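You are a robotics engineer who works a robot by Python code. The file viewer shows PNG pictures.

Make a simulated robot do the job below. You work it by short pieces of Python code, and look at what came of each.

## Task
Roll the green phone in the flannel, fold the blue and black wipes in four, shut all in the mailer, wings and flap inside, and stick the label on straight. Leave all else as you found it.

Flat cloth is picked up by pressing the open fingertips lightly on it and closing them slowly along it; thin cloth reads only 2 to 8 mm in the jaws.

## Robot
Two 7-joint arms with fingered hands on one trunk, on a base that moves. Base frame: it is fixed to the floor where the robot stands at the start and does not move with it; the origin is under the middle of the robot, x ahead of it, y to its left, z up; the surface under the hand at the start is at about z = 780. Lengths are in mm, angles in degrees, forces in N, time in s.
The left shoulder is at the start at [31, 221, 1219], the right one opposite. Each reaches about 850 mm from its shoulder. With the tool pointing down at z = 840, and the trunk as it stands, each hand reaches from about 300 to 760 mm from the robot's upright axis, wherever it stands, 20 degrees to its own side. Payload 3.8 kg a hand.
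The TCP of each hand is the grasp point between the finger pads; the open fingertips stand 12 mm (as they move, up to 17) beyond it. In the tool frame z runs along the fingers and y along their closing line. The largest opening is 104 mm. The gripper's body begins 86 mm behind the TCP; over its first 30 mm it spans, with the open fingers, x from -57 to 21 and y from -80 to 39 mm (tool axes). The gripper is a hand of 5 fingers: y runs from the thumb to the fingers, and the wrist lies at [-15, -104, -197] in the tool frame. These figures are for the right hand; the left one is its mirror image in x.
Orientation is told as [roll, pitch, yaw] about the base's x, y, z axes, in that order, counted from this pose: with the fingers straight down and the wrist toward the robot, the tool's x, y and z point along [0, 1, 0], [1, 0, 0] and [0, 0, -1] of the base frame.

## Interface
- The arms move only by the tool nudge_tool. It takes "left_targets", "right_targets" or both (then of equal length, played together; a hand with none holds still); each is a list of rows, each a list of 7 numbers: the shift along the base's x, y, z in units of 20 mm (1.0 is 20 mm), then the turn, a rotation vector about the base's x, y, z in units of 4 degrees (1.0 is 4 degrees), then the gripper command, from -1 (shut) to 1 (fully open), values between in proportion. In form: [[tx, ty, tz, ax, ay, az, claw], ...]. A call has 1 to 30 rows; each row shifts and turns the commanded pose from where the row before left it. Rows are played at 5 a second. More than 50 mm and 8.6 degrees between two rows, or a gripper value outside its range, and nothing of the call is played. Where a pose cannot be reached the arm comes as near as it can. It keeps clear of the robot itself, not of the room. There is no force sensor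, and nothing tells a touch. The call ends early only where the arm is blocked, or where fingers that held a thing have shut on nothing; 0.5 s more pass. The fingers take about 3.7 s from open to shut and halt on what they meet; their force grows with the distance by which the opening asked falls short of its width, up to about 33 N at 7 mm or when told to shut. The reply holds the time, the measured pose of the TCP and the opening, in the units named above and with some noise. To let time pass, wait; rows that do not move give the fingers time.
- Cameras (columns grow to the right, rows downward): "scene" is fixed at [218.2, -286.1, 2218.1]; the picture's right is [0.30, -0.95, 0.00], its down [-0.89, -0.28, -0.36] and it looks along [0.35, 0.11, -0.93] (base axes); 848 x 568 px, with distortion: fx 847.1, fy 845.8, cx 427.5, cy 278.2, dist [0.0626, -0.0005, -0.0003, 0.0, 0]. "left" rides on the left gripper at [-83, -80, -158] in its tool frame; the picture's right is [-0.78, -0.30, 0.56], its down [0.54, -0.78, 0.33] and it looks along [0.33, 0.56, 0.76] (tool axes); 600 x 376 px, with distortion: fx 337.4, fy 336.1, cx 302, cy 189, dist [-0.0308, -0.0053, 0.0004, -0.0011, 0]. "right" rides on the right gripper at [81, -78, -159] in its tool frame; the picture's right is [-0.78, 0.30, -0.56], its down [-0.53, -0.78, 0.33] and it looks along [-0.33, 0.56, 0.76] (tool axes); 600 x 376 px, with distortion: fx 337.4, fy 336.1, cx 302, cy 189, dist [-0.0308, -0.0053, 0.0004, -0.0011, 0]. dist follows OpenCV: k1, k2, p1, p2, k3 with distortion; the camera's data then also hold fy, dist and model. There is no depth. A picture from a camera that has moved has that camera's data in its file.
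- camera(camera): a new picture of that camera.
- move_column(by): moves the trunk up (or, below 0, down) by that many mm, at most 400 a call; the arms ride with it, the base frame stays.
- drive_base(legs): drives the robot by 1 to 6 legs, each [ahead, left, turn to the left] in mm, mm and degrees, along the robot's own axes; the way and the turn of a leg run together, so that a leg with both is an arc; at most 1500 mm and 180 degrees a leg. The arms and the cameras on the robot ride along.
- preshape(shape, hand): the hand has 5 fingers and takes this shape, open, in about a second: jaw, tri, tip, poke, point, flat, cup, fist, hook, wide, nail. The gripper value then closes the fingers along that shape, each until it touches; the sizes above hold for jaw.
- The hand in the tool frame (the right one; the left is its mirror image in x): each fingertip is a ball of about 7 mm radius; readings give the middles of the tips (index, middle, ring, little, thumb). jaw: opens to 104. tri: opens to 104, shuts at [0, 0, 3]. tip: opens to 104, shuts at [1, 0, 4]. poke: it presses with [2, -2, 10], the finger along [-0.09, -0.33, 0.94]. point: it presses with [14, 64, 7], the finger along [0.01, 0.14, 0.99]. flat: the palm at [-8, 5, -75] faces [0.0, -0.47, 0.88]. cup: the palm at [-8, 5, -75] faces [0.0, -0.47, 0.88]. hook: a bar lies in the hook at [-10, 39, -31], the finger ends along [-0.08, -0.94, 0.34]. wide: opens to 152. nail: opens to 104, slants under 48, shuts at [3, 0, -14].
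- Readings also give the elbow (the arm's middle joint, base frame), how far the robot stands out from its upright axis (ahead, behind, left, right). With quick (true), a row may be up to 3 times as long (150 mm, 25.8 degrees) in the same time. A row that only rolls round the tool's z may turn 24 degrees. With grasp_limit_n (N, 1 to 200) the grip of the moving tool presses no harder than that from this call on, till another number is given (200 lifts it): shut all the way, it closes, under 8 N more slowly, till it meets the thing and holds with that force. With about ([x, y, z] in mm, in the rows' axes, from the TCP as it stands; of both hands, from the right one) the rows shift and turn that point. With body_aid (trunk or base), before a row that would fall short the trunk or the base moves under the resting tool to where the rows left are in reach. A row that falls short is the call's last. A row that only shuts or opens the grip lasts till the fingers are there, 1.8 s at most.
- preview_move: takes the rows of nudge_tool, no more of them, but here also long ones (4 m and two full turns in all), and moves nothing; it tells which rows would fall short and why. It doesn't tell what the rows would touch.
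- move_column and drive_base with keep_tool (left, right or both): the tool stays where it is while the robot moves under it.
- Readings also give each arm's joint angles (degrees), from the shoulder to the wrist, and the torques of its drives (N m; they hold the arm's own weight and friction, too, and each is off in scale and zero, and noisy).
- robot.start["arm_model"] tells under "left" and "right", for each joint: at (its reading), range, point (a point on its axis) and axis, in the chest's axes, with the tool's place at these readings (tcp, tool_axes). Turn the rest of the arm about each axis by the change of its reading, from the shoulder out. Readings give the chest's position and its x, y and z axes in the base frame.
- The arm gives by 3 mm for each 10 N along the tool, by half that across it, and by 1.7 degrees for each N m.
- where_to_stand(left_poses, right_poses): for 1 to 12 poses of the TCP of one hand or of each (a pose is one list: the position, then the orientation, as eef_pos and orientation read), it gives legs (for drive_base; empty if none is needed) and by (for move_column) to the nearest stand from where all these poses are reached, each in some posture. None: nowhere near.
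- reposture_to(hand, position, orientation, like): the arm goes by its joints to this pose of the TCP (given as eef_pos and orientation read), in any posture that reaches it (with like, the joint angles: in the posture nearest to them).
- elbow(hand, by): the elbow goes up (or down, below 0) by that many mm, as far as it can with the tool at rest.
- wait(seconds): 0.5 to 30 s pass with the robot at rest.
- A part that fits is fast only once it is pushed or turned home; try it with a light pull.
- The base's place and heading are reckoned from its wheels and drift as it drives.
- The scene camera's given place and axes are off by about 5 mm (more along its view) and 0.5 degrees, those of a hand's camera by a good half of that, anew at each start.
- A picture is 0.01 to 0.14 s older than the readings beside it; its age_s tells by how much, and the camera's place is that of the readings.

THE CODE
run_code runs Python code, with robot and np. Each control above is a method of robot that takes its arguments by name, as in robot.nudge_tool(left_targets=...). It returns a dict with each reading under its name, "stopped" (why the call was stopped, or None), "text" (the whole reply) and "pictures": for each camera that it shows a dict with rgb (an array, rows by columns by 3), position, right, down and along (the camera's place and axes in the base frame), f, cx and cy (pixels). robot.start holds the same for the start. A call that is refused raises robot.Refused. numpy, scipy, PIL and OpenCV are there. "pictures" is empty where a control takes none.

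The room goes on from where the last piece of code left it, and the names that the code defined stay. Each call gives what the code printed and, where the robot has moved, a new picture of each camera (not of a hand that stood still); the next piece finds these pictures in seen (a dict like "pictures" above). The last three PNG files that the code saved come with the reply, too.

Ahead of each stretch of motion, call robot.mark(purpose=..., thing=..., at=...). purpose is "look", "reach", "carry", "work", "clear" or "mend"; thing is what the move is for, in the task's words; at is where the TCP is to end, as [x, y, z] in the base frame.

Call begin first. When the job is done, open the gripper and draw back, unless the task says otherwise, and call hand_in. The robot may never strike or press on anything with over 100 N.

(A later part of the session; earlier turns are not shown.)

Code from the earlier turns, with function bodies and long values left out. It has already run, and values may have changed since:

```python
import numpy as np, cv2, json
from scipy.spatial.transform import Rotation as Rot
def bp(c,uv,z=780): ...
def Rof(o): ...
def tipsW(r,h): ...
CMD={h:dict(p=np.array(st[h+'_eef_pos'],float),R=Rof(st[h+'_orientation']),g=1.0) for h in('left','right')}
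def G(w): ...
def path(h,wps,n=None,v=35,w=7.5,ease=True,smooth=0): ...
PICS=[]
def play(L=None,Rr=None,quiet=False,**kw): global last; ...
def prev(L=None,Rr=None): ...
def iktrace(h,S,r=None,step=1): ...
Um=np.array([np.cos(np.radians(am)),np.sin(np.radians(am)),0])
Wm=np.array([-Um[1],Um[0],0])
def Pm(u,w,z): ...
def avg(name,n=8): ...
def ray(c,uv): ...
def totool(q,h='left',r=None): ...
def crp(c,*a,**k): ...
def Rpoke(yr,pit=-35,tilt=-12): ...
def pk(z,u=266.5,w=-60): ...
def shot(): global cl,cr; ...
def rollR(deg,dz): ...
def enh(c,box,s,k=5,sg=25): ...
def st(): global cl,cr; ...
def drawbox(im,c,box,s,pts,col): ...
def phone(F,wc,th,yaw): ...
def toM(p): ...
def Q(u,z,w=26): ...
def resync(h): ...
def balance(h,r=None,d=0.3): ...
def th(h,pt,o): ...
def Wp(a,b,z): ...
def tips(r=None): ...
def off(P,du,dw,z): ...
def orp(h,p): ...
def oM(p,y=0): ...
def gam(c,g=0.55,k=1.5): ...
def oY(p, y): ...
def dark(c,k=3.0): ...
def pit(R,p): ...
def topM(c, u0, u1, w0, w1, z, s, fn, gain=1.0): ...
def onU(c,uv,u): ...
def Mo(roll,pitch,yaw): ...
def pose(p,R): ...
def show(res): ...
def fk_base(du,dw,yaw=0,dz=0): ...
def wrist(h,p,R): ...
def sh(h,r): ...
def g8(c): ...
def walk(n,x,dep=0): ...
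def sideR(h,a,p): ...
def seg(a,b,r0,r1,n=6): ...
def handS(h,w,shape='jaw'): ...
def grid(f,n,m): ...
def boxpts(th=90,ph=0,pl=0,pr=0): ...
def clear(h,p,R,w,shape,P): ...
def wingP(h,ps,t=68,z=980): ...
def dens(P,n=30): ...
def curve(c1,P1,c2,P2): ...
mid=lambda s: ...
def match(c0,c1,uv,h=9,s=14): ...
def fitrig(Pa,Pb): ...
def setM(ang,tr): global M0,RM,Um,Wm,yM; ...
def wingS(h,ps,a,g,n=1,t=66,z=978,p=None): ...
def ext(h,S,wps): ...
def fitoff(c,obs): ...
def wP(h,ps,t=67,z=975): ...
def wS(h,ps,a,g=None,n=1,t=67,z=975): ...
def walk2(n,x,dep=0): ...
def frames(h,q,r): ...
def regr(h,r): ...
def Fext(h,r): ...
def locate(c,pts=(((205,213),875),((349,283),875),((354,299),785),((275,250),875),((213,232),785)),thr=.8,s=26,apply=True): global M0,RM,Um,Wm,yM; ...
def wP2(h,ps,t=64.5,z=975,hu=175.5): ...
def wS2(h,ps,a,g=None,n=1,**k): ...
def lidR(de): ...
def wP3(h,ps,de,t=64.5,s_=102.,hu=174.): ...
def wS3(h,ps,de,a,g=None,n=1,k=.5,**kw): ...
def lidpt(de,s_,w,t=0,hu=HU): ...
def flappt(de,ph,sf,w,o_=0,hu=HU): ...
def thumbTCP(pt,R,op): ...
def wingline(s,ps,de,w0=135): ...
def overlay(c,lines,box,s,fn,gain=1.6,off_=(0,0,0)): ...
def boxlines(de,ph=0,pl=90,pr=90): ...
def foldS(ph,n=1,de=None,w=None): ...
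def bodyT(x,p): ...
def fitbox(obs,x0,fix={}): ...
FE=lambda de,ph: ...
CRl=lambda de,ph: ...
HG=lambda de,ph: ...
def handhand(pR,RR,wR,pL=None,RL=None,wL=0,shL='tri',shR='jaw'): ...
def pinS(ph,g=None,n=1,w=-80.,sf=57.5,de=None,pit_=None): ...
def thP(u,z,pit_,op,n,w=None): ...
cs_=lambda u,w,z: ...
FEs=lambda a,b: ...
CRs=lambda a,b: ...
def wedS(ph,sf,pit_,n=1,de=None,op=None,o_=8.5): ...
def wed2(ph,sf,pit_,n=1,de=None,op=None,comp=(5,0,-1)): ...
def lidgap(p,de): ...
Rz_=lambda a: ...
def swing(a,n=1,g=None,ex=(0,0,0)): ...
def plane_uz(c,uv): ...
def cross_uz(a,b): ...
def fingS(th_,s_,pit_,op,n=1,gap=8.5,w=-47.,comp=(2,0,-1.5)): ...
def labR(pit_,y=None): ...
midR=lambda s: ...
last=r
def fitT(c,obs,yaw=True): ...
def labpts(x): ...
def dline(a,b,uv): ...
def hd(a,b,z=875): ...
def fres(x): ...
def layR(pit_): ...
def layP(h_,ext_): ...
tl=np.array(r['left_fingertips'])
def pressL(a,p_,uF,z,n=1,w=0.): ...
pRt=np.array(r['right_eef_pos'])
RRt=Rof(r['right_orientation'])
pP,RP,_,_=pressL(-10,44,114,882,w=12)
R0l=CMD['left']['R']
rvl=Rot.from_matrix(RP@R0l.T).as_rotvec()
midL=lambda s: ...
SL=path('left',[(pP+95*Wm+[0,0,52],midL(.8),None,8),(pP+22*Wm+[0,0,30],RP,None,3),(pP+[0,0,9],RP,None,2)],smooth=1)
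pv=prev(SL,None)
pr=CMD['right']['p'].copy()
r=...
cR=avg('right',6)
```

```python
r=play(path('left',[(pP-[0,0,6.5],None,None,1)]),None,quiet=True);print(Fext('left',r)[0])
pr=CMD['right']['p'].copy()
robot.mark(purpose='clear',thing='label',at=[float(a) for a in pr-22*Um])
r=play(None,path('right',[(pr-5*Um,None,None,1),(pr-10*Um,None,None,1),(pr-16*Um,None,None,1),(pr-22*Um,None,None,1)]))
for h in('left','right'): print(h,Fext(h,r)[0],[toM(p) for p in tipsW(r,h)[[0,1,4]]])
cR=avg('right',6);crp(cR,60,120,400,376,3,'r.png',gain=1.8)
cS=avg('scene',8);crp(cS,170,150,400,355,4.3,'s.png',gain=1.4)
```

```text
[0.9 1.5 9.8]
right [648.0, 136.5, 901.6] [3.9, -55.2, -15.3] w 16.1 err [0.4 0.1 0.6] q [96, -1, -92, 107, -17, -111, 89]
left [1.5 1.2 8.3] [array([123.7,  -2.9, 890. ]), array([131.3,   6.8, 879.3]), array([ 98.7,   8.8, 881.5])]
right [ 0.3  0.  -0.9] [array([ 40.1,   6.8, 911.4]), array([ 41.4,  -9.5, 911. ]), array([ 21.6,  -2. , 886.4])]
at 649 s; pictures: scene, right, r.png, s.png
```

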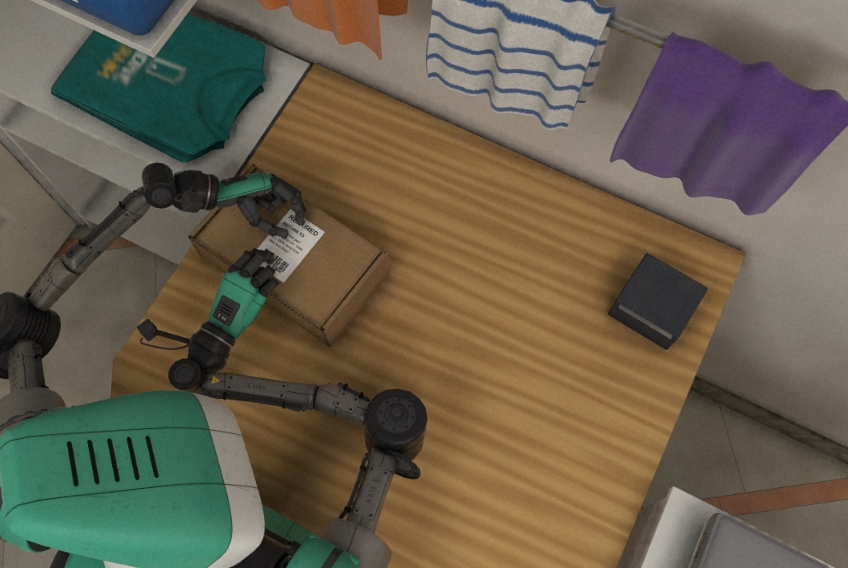

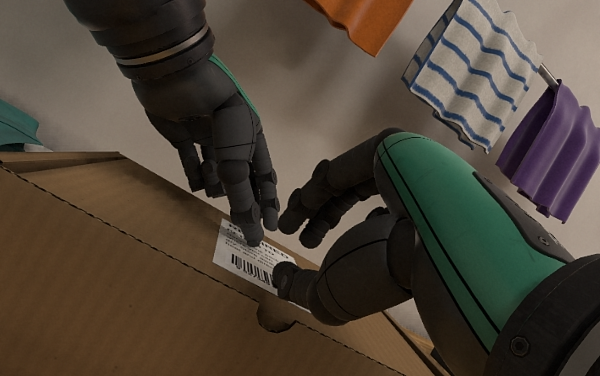

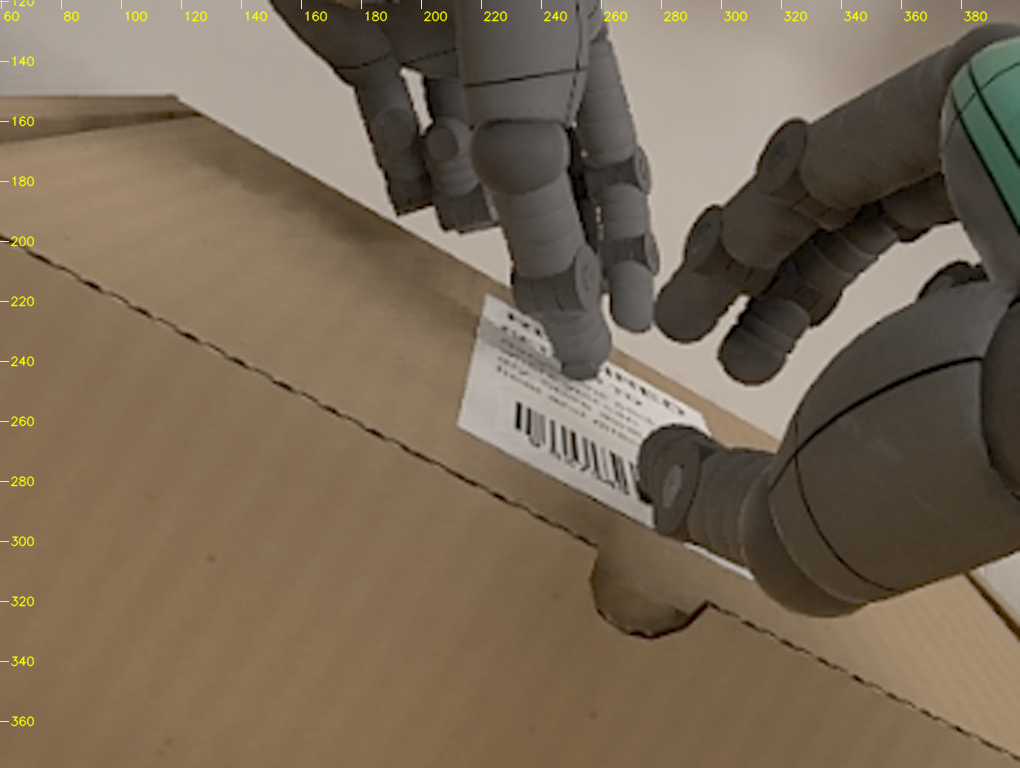

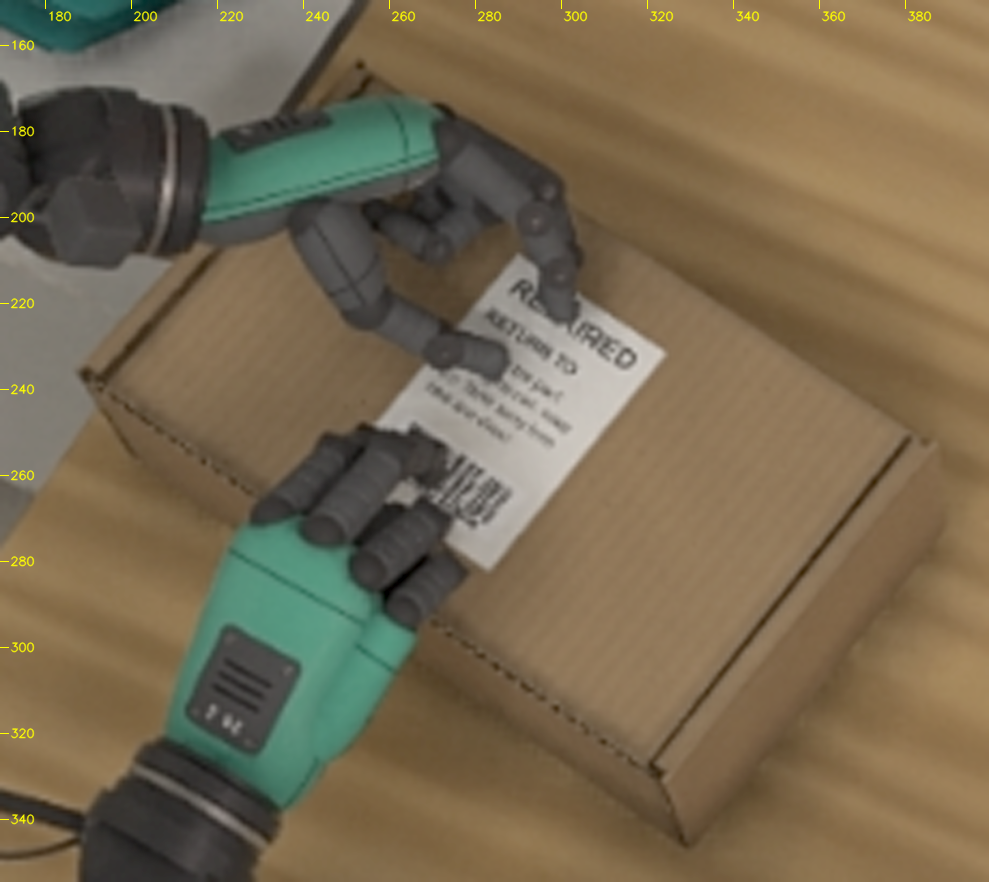

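```python
pr=CMD['right']['p'].copy();Rr0=CMD['right']['R']
Rend=Mo(0,-30,0);rv=Rot.from_matrix(Rend@Rr0.T).as_rotvec();midR=lambda s:Rot.from_rotvec(rv*s).as_matrix()@Rr0
SR=path('right',[(pr-8*Um-18*Wm+[0,0,16],midR(.05),None,1),(pr-5*Um-90*Wm+[0,0,40],midR(.3),G(30),3),(np.array([660,-200,960.]),Rend,G(60),8)],smooth=1)
d2=-48*Um-8*Wm
SL=path('left',[(None,None,None,2),(pP+[0,0,2],None,G(23),1),(pP+[0,0,10],None,None,1),(pP+.3*d2+[0,0,14],None,None,1),(pP+.7*d2+[0,0,14],None,None,1),(pP+d2+[0,0,10],None,None,1),(pP+d2+[0,0,3],None,None,1),(pP+d2-[0,0,1],None,None,1),(pP+d2-[0,0,4.5],None,None,1)])
print([handhand(a[0],a[1],30,b[0],b[1],22,'tri','tri')[0] for a,b in zip(SR,SL)])
pv=prev(SL,SR)
if 'every row' in pv['text']:
    robot.mark(purpose='work',thing='label',at=[float(a) for a in pP+d2])
    r=play(SL,SR)
    print(Fext('left',r)[0],[toM(p) for p in tipsW(r,'left')[[0,1,4]]])
    cS=avg('scene',8);crp(cS,170,150,400,355,4.3,'s.png',gain=1.4)
```

```text
[52, 74, 91, 107, 114, 126, 148, 165, 187, 211]
every row is in reach
left fingertips at the last pose, as now bent (base frame): [[689.0, 114.0, 889.0], [698.0, 121.0, 878.0], [700.0, 182.0, 905.0], [705.0, 193.0, 902.0], [669.0, 133.0, 881.0]]
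right fingertips at the last pose, as now bent (base frame): [[677.0, -196.0, 965.0], [671.0, -213.0, 964.0], [620.0, -213.0, 1006.0], [613.0, -222.0, 1010.0], [649.0, -196.0, 950.0]]
left [681.7, 126.6, 884.1] [-44.5, -8.4, -28.6] w 21.9 err [0.5 0.  1.3] q [64, 60, -33, 108, 100, -54, 23]
right [660.6, -200.5, 960.7] [0.0, -30.1, -18.1] w 58.6 err [ 0.6 -0.5  0.7] q [86, 54, -47, 128, 28, -91, 61]
[-0.8  0.6  2.2] [array([ 78.6, -12.8, 889.8]), array([ 83.9,  -1.6, 878.1]), array([4.55e+01, 4.00e-01, 8.79e+02])]
at 652 s; pictures: scene, right, left, s.png
```

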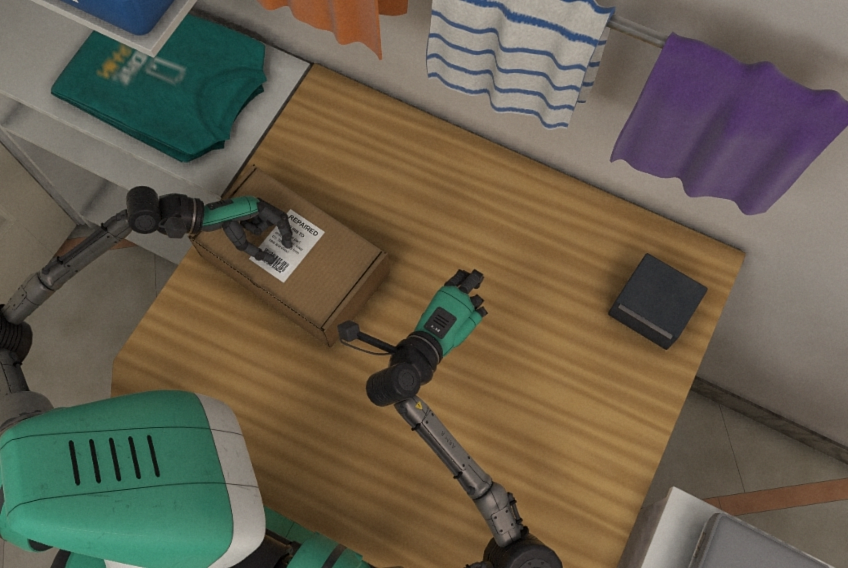

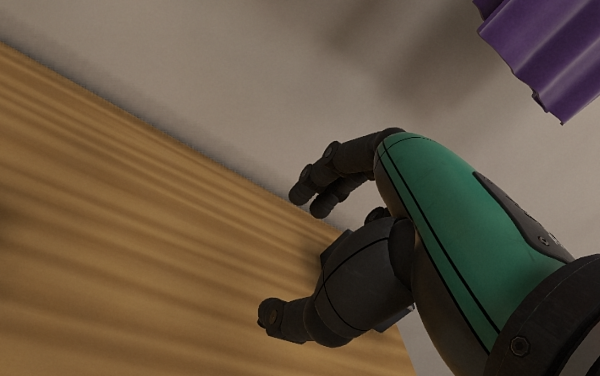

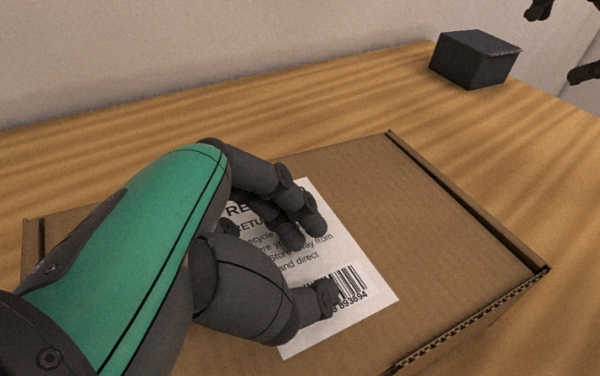

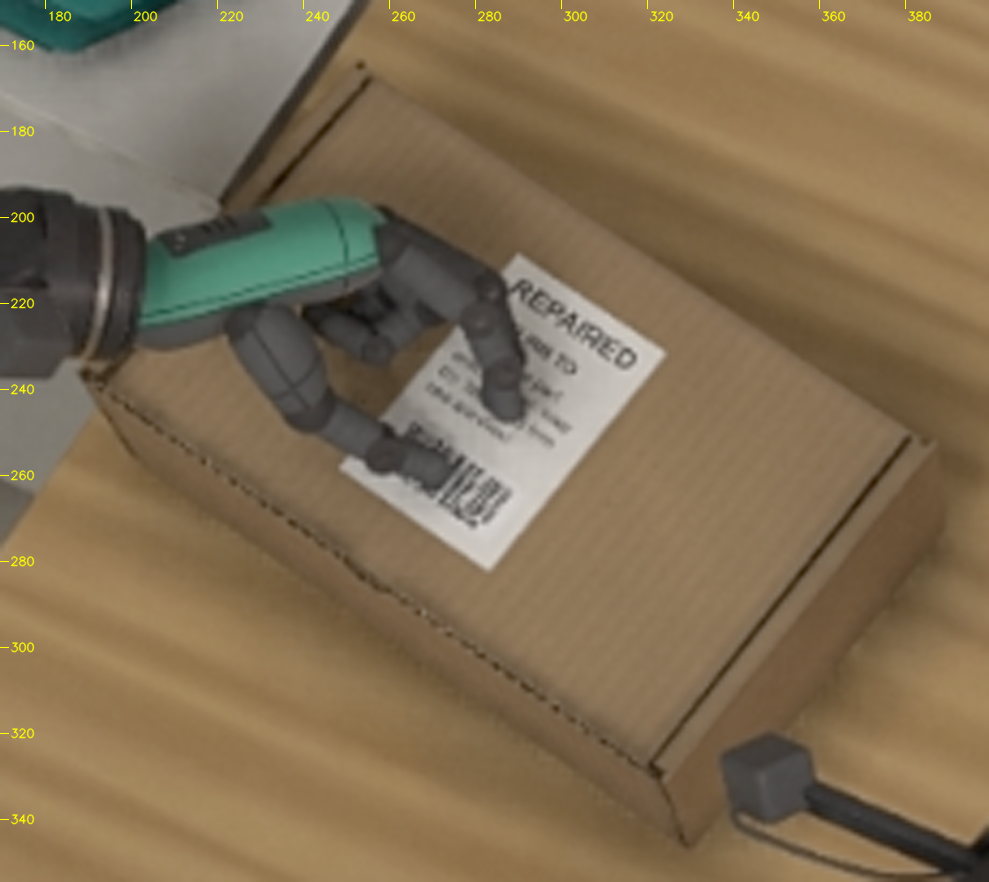

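```python
print(CMD)
c=robot.camera(camera='scene')
print(c['text'][:1500])
```

```text
{'left': {'p': array([681.16130381, 126.57899576, 882.77264318]), 'R': array([[ 0.42836976,  0.8712657 , -0.23957343],
       [ 0.57891722, -0.46819516, -0.66756883],
       [-0.69379694,  0.14727312, -0.70495137]]), 'g': -0.5576923076923077}, 'right': {'p': array([ 660., -200.,  960.]), 'R': array([[ 3.11415143e-01,  8.22961394e-01,  4.75136983e-01],
       [ 9.50273965e-01, -2.69693425e-01, -1.55707571e-01],
       [-3.83791527e-17,  5.00000000e-01, -8.66025404e-01]]), 'g': 0.15384615384615374}}
taken
at 652 s; pictures: none, as the robot has not moved
```

```python
print(Fext('left',last)[0])
print(np.round([toM(t) for t in tipsW(last,'left')],1))
cS0=avg('scene');cL0=avg('left');cR0=avg('right')
from PIL import Image
Image.fromarray(np.clip(cS0['rgb'],0,255).astype(np.uint8)).resize((1696,1136),Image.LANCZOS).save('s.png')
Image.fromarray(np.clip(cL0['rgb'],0,255).astype(np.uint8)).resize((1200,752),Image.LANCZOS).save('l.png')
Image.fromarray(np.clip(cR0['rgb'],0,255).astype(np.uint8)).resize((1200,752),Image.LANCZOS).save('r.png')
```

```text
[-0.8  0.6  2.2]
[[ 7.860e+01 -1.280e+01  8.898e+02]
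 [ 8.390e+01 -1.600e+00  8.781e+02]
 [ 6.380e+01  5.720e+01  9.055e+02]
 [ 6.520e+01  6.890e+01  9.022e+02]
 [ 4.550e+01  4.000e-01  8.790e+02]]
at 652 s; pictures: s.png, l.png, r.png
```

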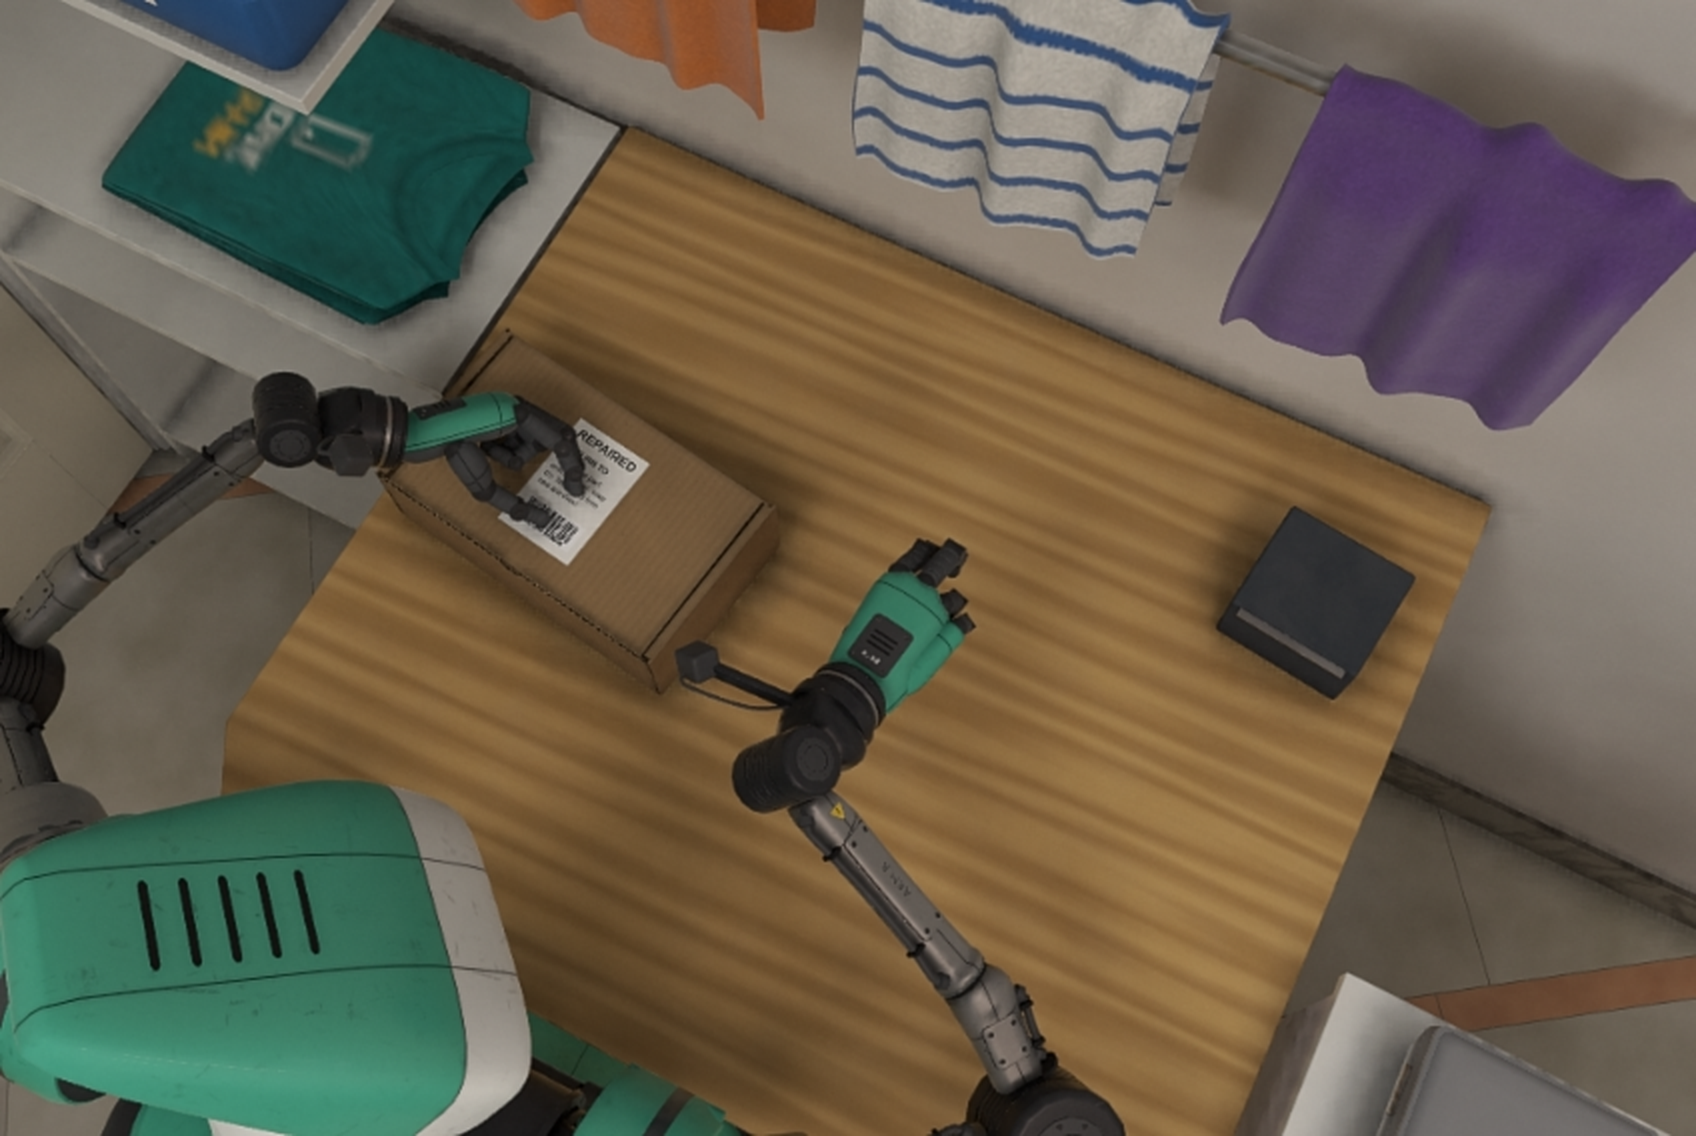

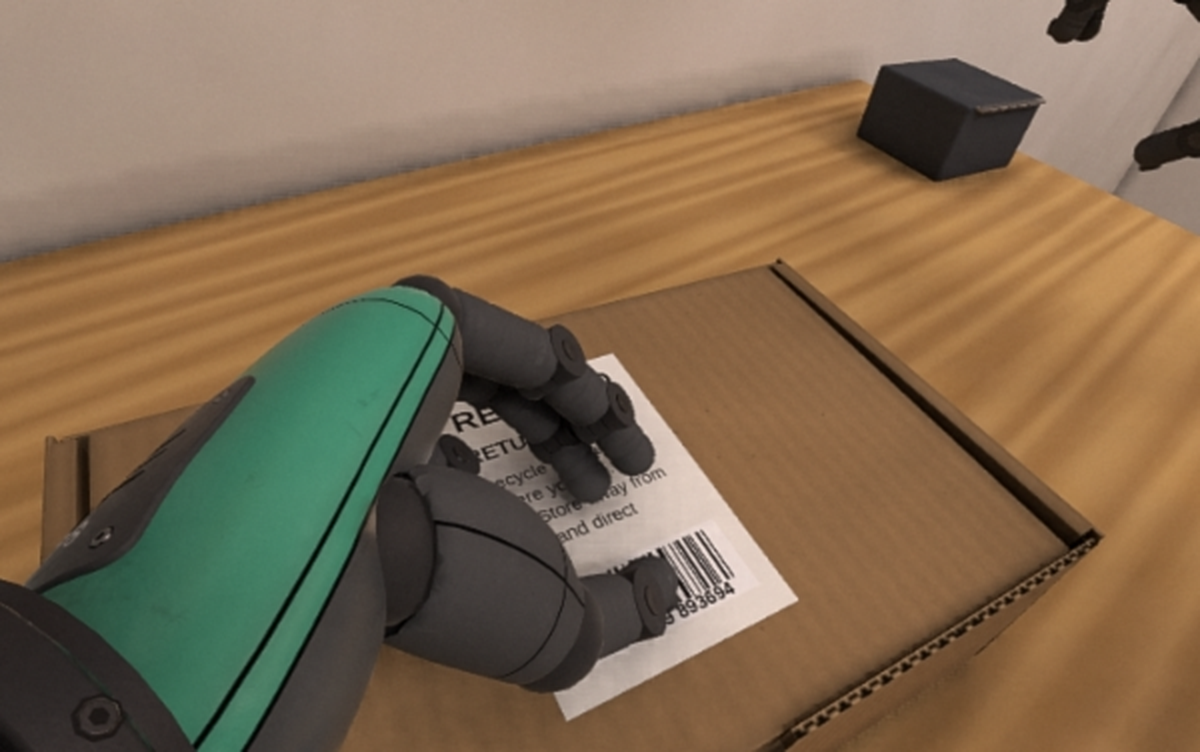

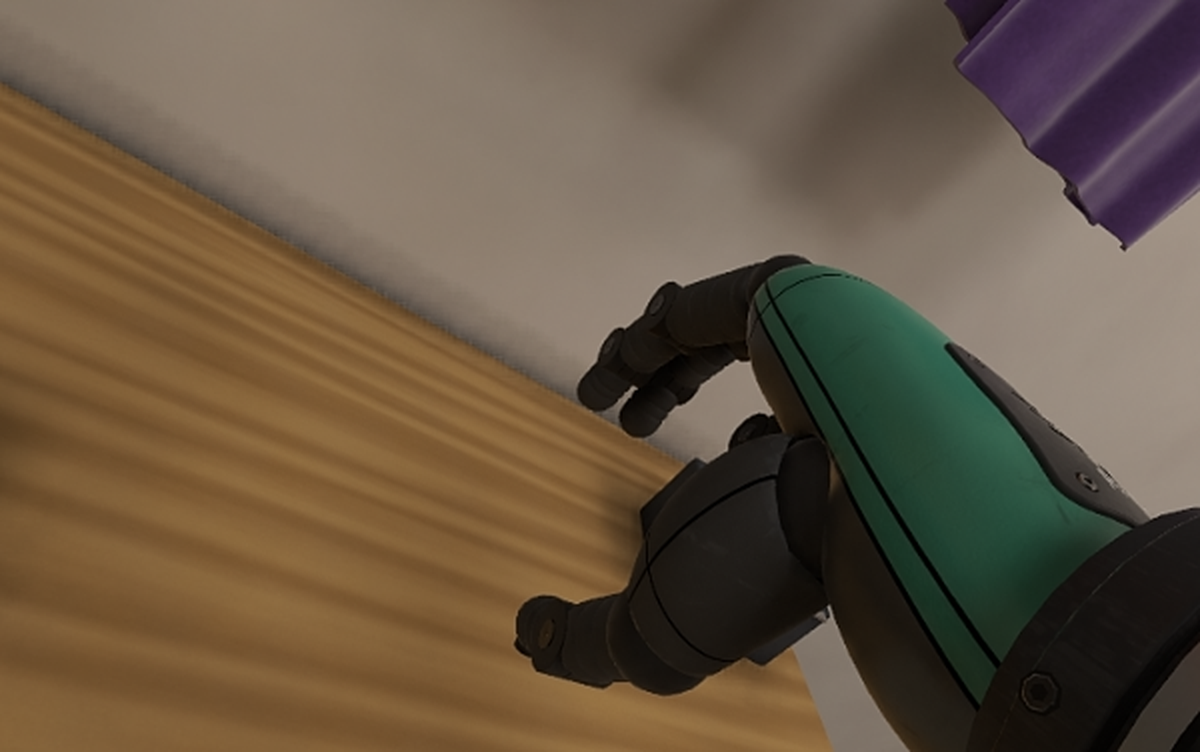

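```python
p0=CMD['left']['p'].copy()
robot.mark(purpose='work',thing='label',at=[float(x) for x in p0-[0,0,2.5]])
r=play(path('left',[(p0-[0,0,2.5],None,None,2)]))
print(Fext('left',r)[0]); print(np.round([toM(t) for t in tipsW(r,'left')],1))
cL1=avg('left')
Image.fromarray(np.clip(cL1['rgb'],0,255).astype(np.uint8)).resize((1200,752),Image.LANCZOS).save('l.png')
```

```text
left [681.9, 126.8, 883.0] [-44.6, -8.6, -28.6] w 24.2 err [0.7 0.2 2.7] q [64, 60, -33, 108, 100, -54, 23]
[0.1 1.1 6.1]
[[ 78.7 -12.5 888.8]
 [ 83.5  -1.  876.7]
 [ 63.9  57.5 904.3]
 [ 65.3  69.2 900.9]
 [ 44.7   1.7 877.8]]
at 653 s; pictures: scene, l.png
```

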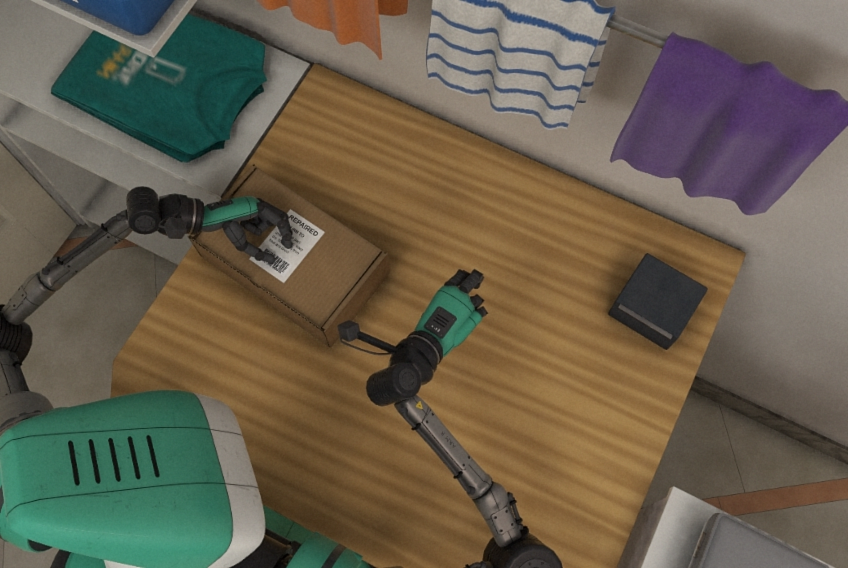

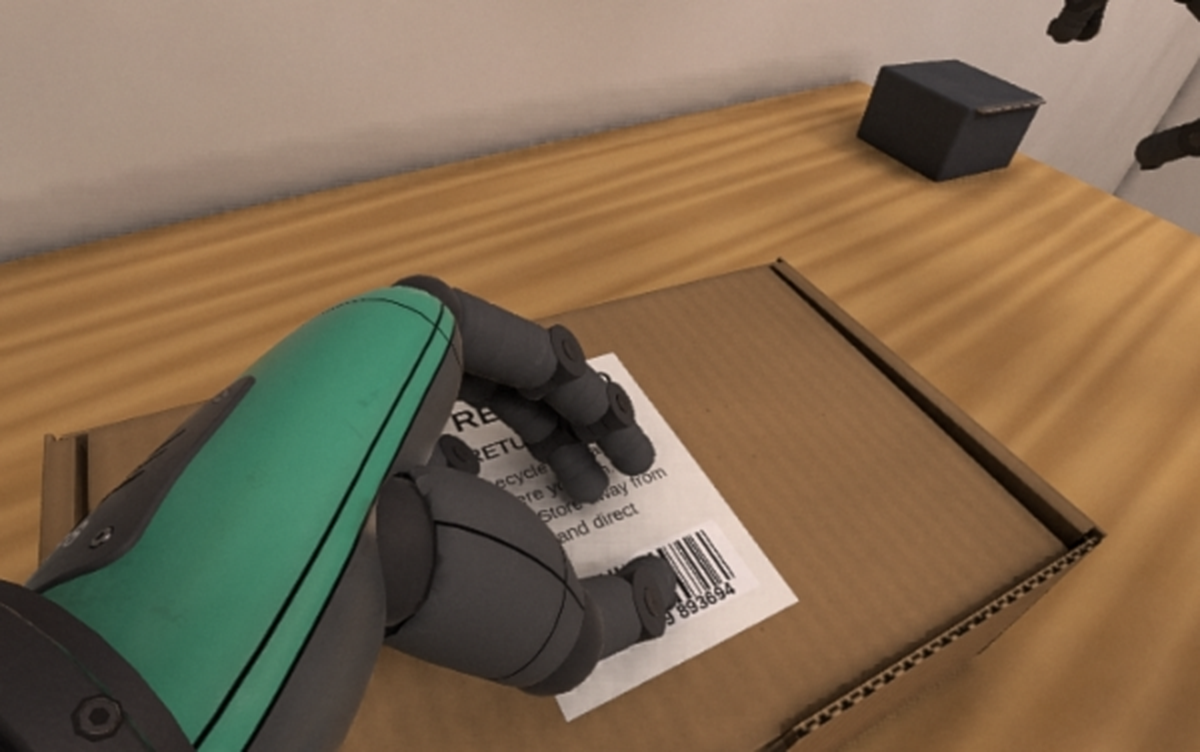

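```python
p1=CMD['left']['p'].copy();R1=CMD['left']['R']
print(toM(p1), Pm(40,230,970), Pm(-50,190,965))
pe=Pm(-50,170,965)
for p in (p1,pe):
    print('tcp',p.round(),'wrist',(p+R1@np.array([15,-104,-197])).round(),'cam',(p+R1@np.array([-83,-80,-158])).round())
Lp=path('left',[(p1-[0,0,1.8],None,None,2),(None,None,None,1)])
sv=dict(CMD['left'])
CMD['left']=dict(p=Lp[-1][0],R=Lp[-1][1],g=Lp[-1][2])
Lb=path('left',[(p1+[0,0,6],None,None,1),(p1+[0,0,24],None,None,1),(p1+[-6,12,50],None,G(34),1),(pe,None,1.0,8)],smooth=1)
CMD['left']=sv
pv=prev(Lp+Lb)
print(last['left_elbow'] if 'left_elbow' in last else [k for k in last.keys()])
```

```text
[ 63.3  -1.1 880.3] [731.03813309 353.46008957 970.        ] [633.05687051 343.47649383 965.        ]
tcp [681. 127. 880.] wrist [644. 315. 993.] cam [ 614.  221. 1037.]
tcp [627. 324. 965.] wrist [ 590.  513. 1078.] cam [ 559.  419. 1122.]
every row is in reach
left fingertips at the last pose, as now bent (base frame): [[638.0, 308.0, 972.0], [646.0, 318.0, 959.0], [645.0, 379.0, 987.0], [651.0, 390.0, 983.0], [610.0, 331.0, 961.0]]
[398.8, 508.2, 890.1]
at 653 s; pictures: scene
```

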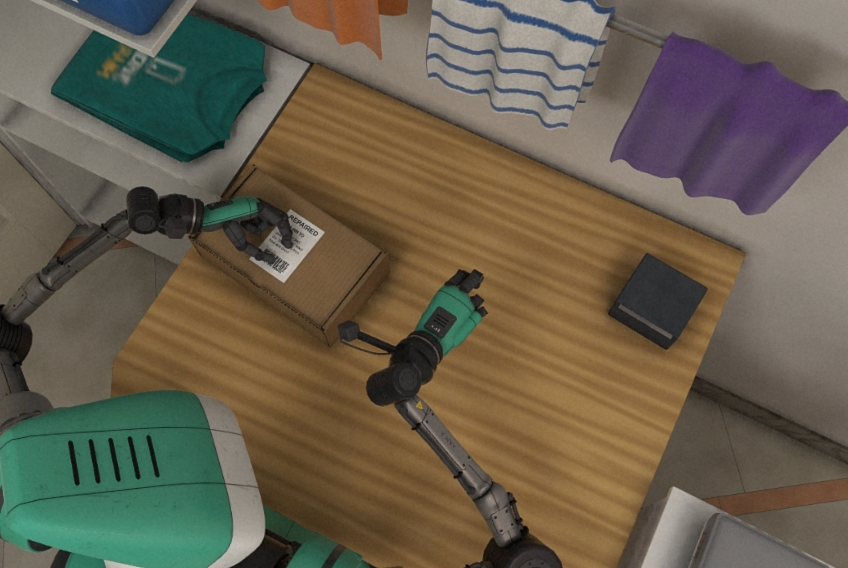

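```python
iktrace('left',Lp+Lb,step=3)
ee=np.array([r_['left_elbow'] for r_ in PICS if 'left_elbow' in r_]);print(ee.max(0),ee.min(0))
for pe_ in (Pm(-70,110,960),Pm(-90,80,960),Pm(-60,140,960)):
    CMD['left']=dict(p=Lp[-1][0],R=Lp[-1][1],g=Lp[-1][2])
    Lb_=path('left',[(p1+[0,0,6],None,None,1),(p1+[0,0,24],None,None,1),(p1+[-6,8,50],None,G(34),1),(pe_,None,1.0,8)],smooth=1)
    CMD['left']=sv
    print(pe_.round());iktrace('left',Lp+Lb_,step=20)
```

```text
0 [681. 127. 879.] [-45.  -8. -28.] [ 63.  60. -33. 108. 100. -54.  23.] 0.0 0.0 elbow [398. 509. 890.]
3 [681. 127. 889.] [-45.  -8. -28.] [ 64.  60. -33. 108. 100. -55.  24.] 0.0 0.0 elbow [400. 508. 893.]
6 [669. 162. 935.] [-45.  -8. -28.] [ 65.  65. -27. 109. 107. -59.  24.] 0.0 0.0 elbow [387. 526. 915.]
9 [651. 232. 948.] [-45.  -8. -28.] [ 53.  79. -17. 109. 124. -59.  12.] 0.0 0.0 elbow [335. 560. 953.]
12 [633. 301. 961.] [-45.  -8. -28.] [ 54. 100. -26. 105. 151. -57.  -9.] 0.0 0.0 elbow [ 279.  574. 1035.]
13 [627. 324. 965.] [-45.  -8. -28.] [ 57. 103. -31. 103. 155. -60. -14.] 0.0 0.0 elbow [ 267.  574. 1047.]
Traceback (most recent call last):
  File "code319", line 2, in <module>
    ee=np.array([r_['left_elbow'] for r_ in PICS if 'left_elbow' in r_]);print(ee.max(0),ee.min(0))
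                                                                               ~~~~~~^^^
ValueError: zero-size array to reduction operation maximum which has no identity
at 653 s; pictures: none, as the robot has not moved
```

```python
pe=Pm(-70,120,960)
CMD['left']=dict(p=Lp[-1][0],R=Lp[-1][1],g=Lp[-1][2])
Lb=path('left',[(p1+[0,0,6],None,None,1),(p1+[0,0,24],None,None,1),(p1+[-6,8,50],None,G(34),1),(pe,None,1.0,8)],smooth=1)
CMD['left']=sv
pv=prev(Lp+Lb); iktrace('left',Lp+Lb,step=4)
assert 'every row' in pv['text']
robot.mark(purpose='work',thing='label',at=[float(x) for x in Lp[-1][0]])
r=play(Lp); print(Fext('left',r)[0])
robot.mark(purpose='clear',thing='label',at=[float(x) for x in pe])
Rb=path('right',[(None,None,1.0,len(Lb))])
r=play(Lb,Rb)
cS1=avg('scene');cL1=avg('left')
Image.fromarray(np.clip(cS1['rgb'],0,255).astype(np.uint8)).crop((160,130,440,370)).resize((1400,1200),Image.LANCZOS).save('s.png')
Image.fromarray(np.clip(cL1['rgb'],0,255).astype(np.uint8)).resize((1500,940),Image.LANCZOS).save('l.png')
```

```text
every row is in reach
left fingertips at the last pose, as now bent (base frame): [[603.0, 267.0, 967.0], [610.0, 277.0, 954.0], [610.0, 339.0, 982.0], [616.0, 349.0, 978.0], [575.0, 291.0, 956.0]]
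0 [681. 127. 879.] [-45.  -8. -28.] [ 63.  60. -33. 108. 100. -54.  23.] 0.0 0.0 elbow [398. 509. 890.]
4 [680. 129. 906.] [-45.  -8. -28.] [ 66.  60. -32. 108. 101. -56.  25.] 0.0 0.0 elbow [403. 508. 898.]
8 [644. 190. 941.] [-45.  -8. -28.] [ 58.  75. -21. 114. 116. -57.  20.] 0.0 0.0 elbow [351. 551. 938.]
12 [603. 265. 956.] [-45.  -8. -28.] [ 61. 104. -34. 116. 153. -50.  -7.] 0.0 0.0 elbow [ 259.  574. 1049.]
13 [592. 283. 960.] [-45.  -8. -28.] [ 64. 108. -38. 116. 157. -52. -12.] 0.0 0.0 elbow [ 241.  573. 1060.]
left [681.8, 127.1, 882.3] [-44.6, -8.7, -28.5] w 25.2 err [0.6 0.5 3.8] q [63, 60, -32, 108, 100, -54, 22]
[0.9 1.4 6.3]
left [591.7, 283.9, 961.3] [-44.5, -8.6, -28.7] w 98.3 err [-0.6  0.7  1.3] q [65, 108, -39, 116, 157, -53, -12]
right [660.4, -200.1, 961.2] [-0.1, -30.1, -18.0] w 97.6 err [ 0.4 -0.1  1.2] q [86, 54, -47, 128, 28, -91, 61]
at 665 s; pictures: scene, right, left, s.png, l.png
```

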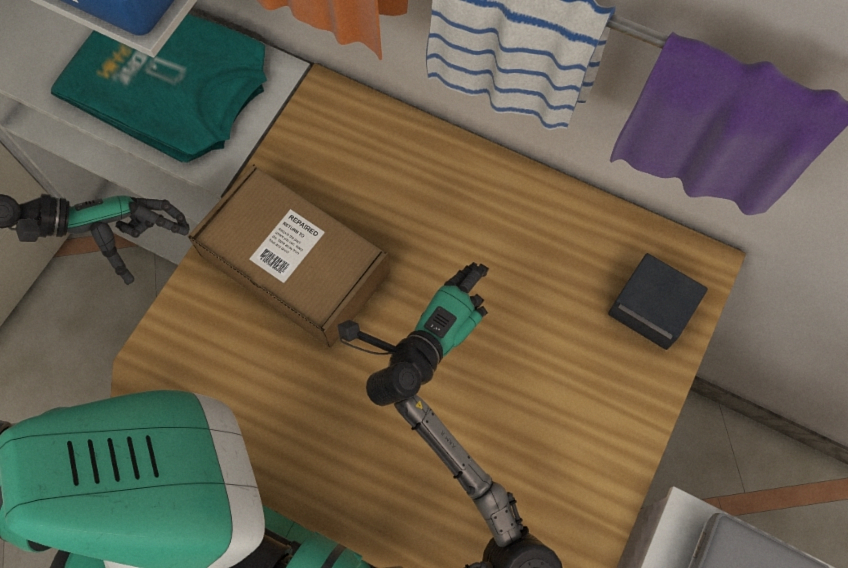

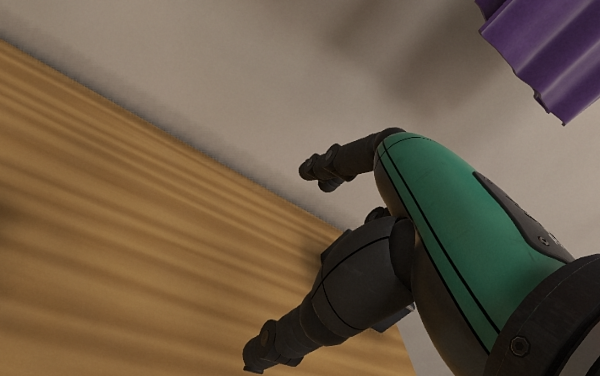

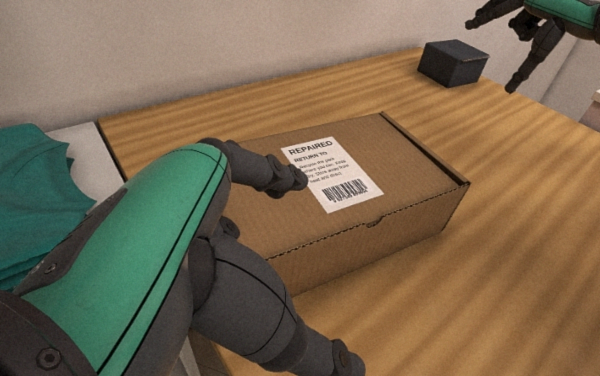

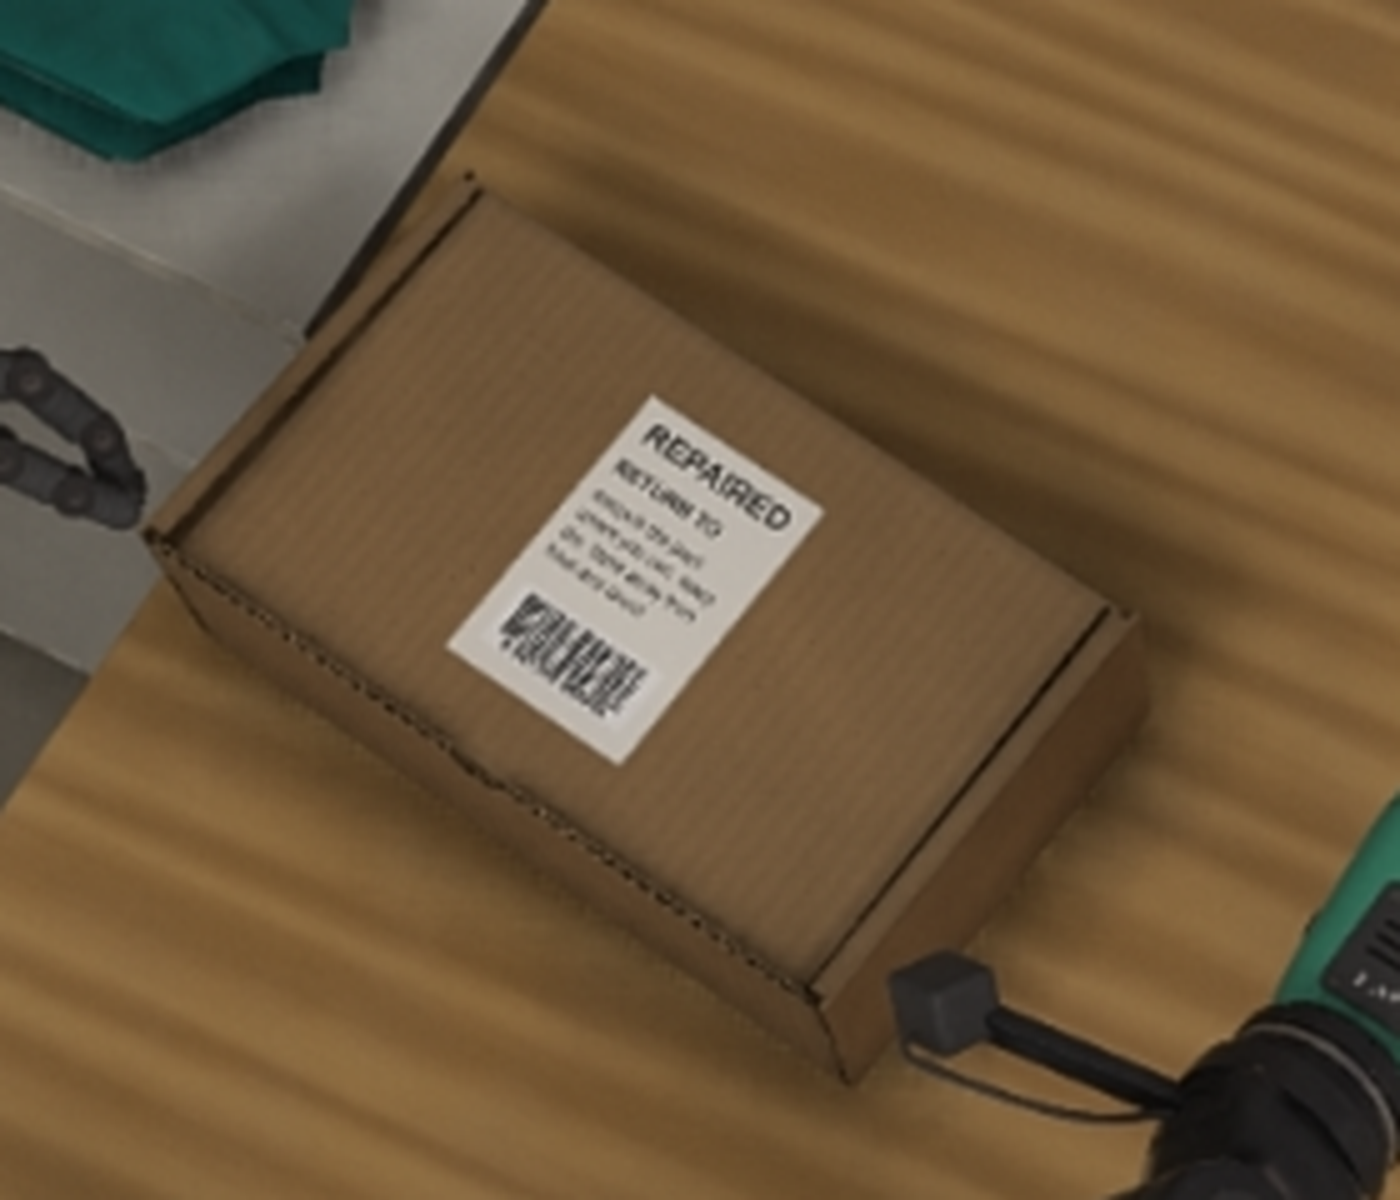

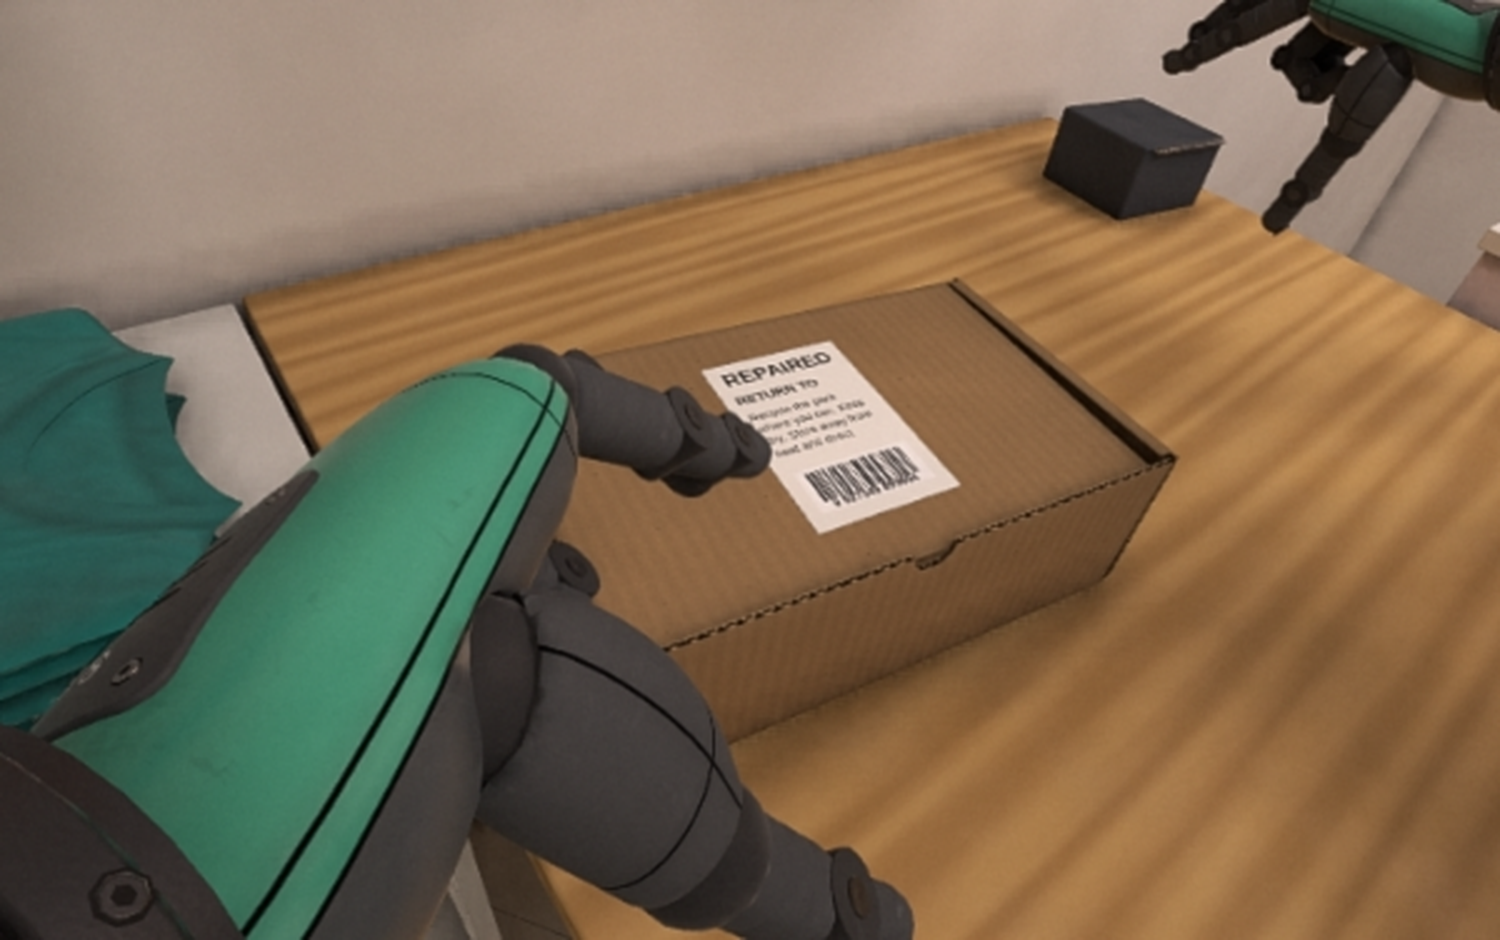

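```python
def sp(x,y): return (160+(x+.5)/5-.5,130+(y+.5)/5-.5)
lab=[sp(652,394),sp(825,511),sp(620,766),sp(446,644)]
Q=np.array([toM(bp(cS1,uv,875)) for uv in lab]);print(Q.round(1))
box=[sp(468,174),sp(1140,618),sp(818,1004),sp(144,537)]
B=np.array([toM(bp(cS1,uv,875)) for uv in box]);print(B.round(1))
def ang(a,b): d=b-a;return np.degrees(np.arctan2(d[1],d[0]))
print('label long',ang(Q[3],Q[0]),ang(Q[2],Q[1]),'short',ang(Q[1],Q[0])-90,ang(Q[2],Q[3])-90)
print('box side',ang(B[3],B[0]),ang(B[2],B[1]),'long',ang(B[1],B[0])-90,ang(B[2],B[3])-90)
s0=robot.start['pictures']['scene']['rgb'];s1=np.clip(cS1['rgb'],0,255).astype(np.uint8)
Image.fromarray(np.vstack([s0,s1])).resize((1272,1704),Image.LANCZOS).save('cmp.png')
Image.fromarray(np.clip(cL1['rgb'],0,255).astype(np.uint8)).crop((230,100,490,300)).resize((1560,1200),Image.LANCZOS).save('l.png')
```

```text
[[141.3  39.2 875. ]
 [141.1 -37.5 875. ]
 [ 26.5 -39.8 875. ]
 [ 26.7  36.4 875. ]]
[[ 170.8  146.7  875. ]
 [ 172.3 -149.9  875. ]
 [  -1.  -146.2  875. ]
 [  -2.7  145.8  875. ]]
label long 1.3996184195403278 1.1497609387225323 short -0.14940195477193186 -0.15038227807158933
box side 0.29720887060430096 -1.223093950481505 long 0.2897604065057777 0.3335675503900575
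at 665 s; pictures: cmp.png, l.png
```

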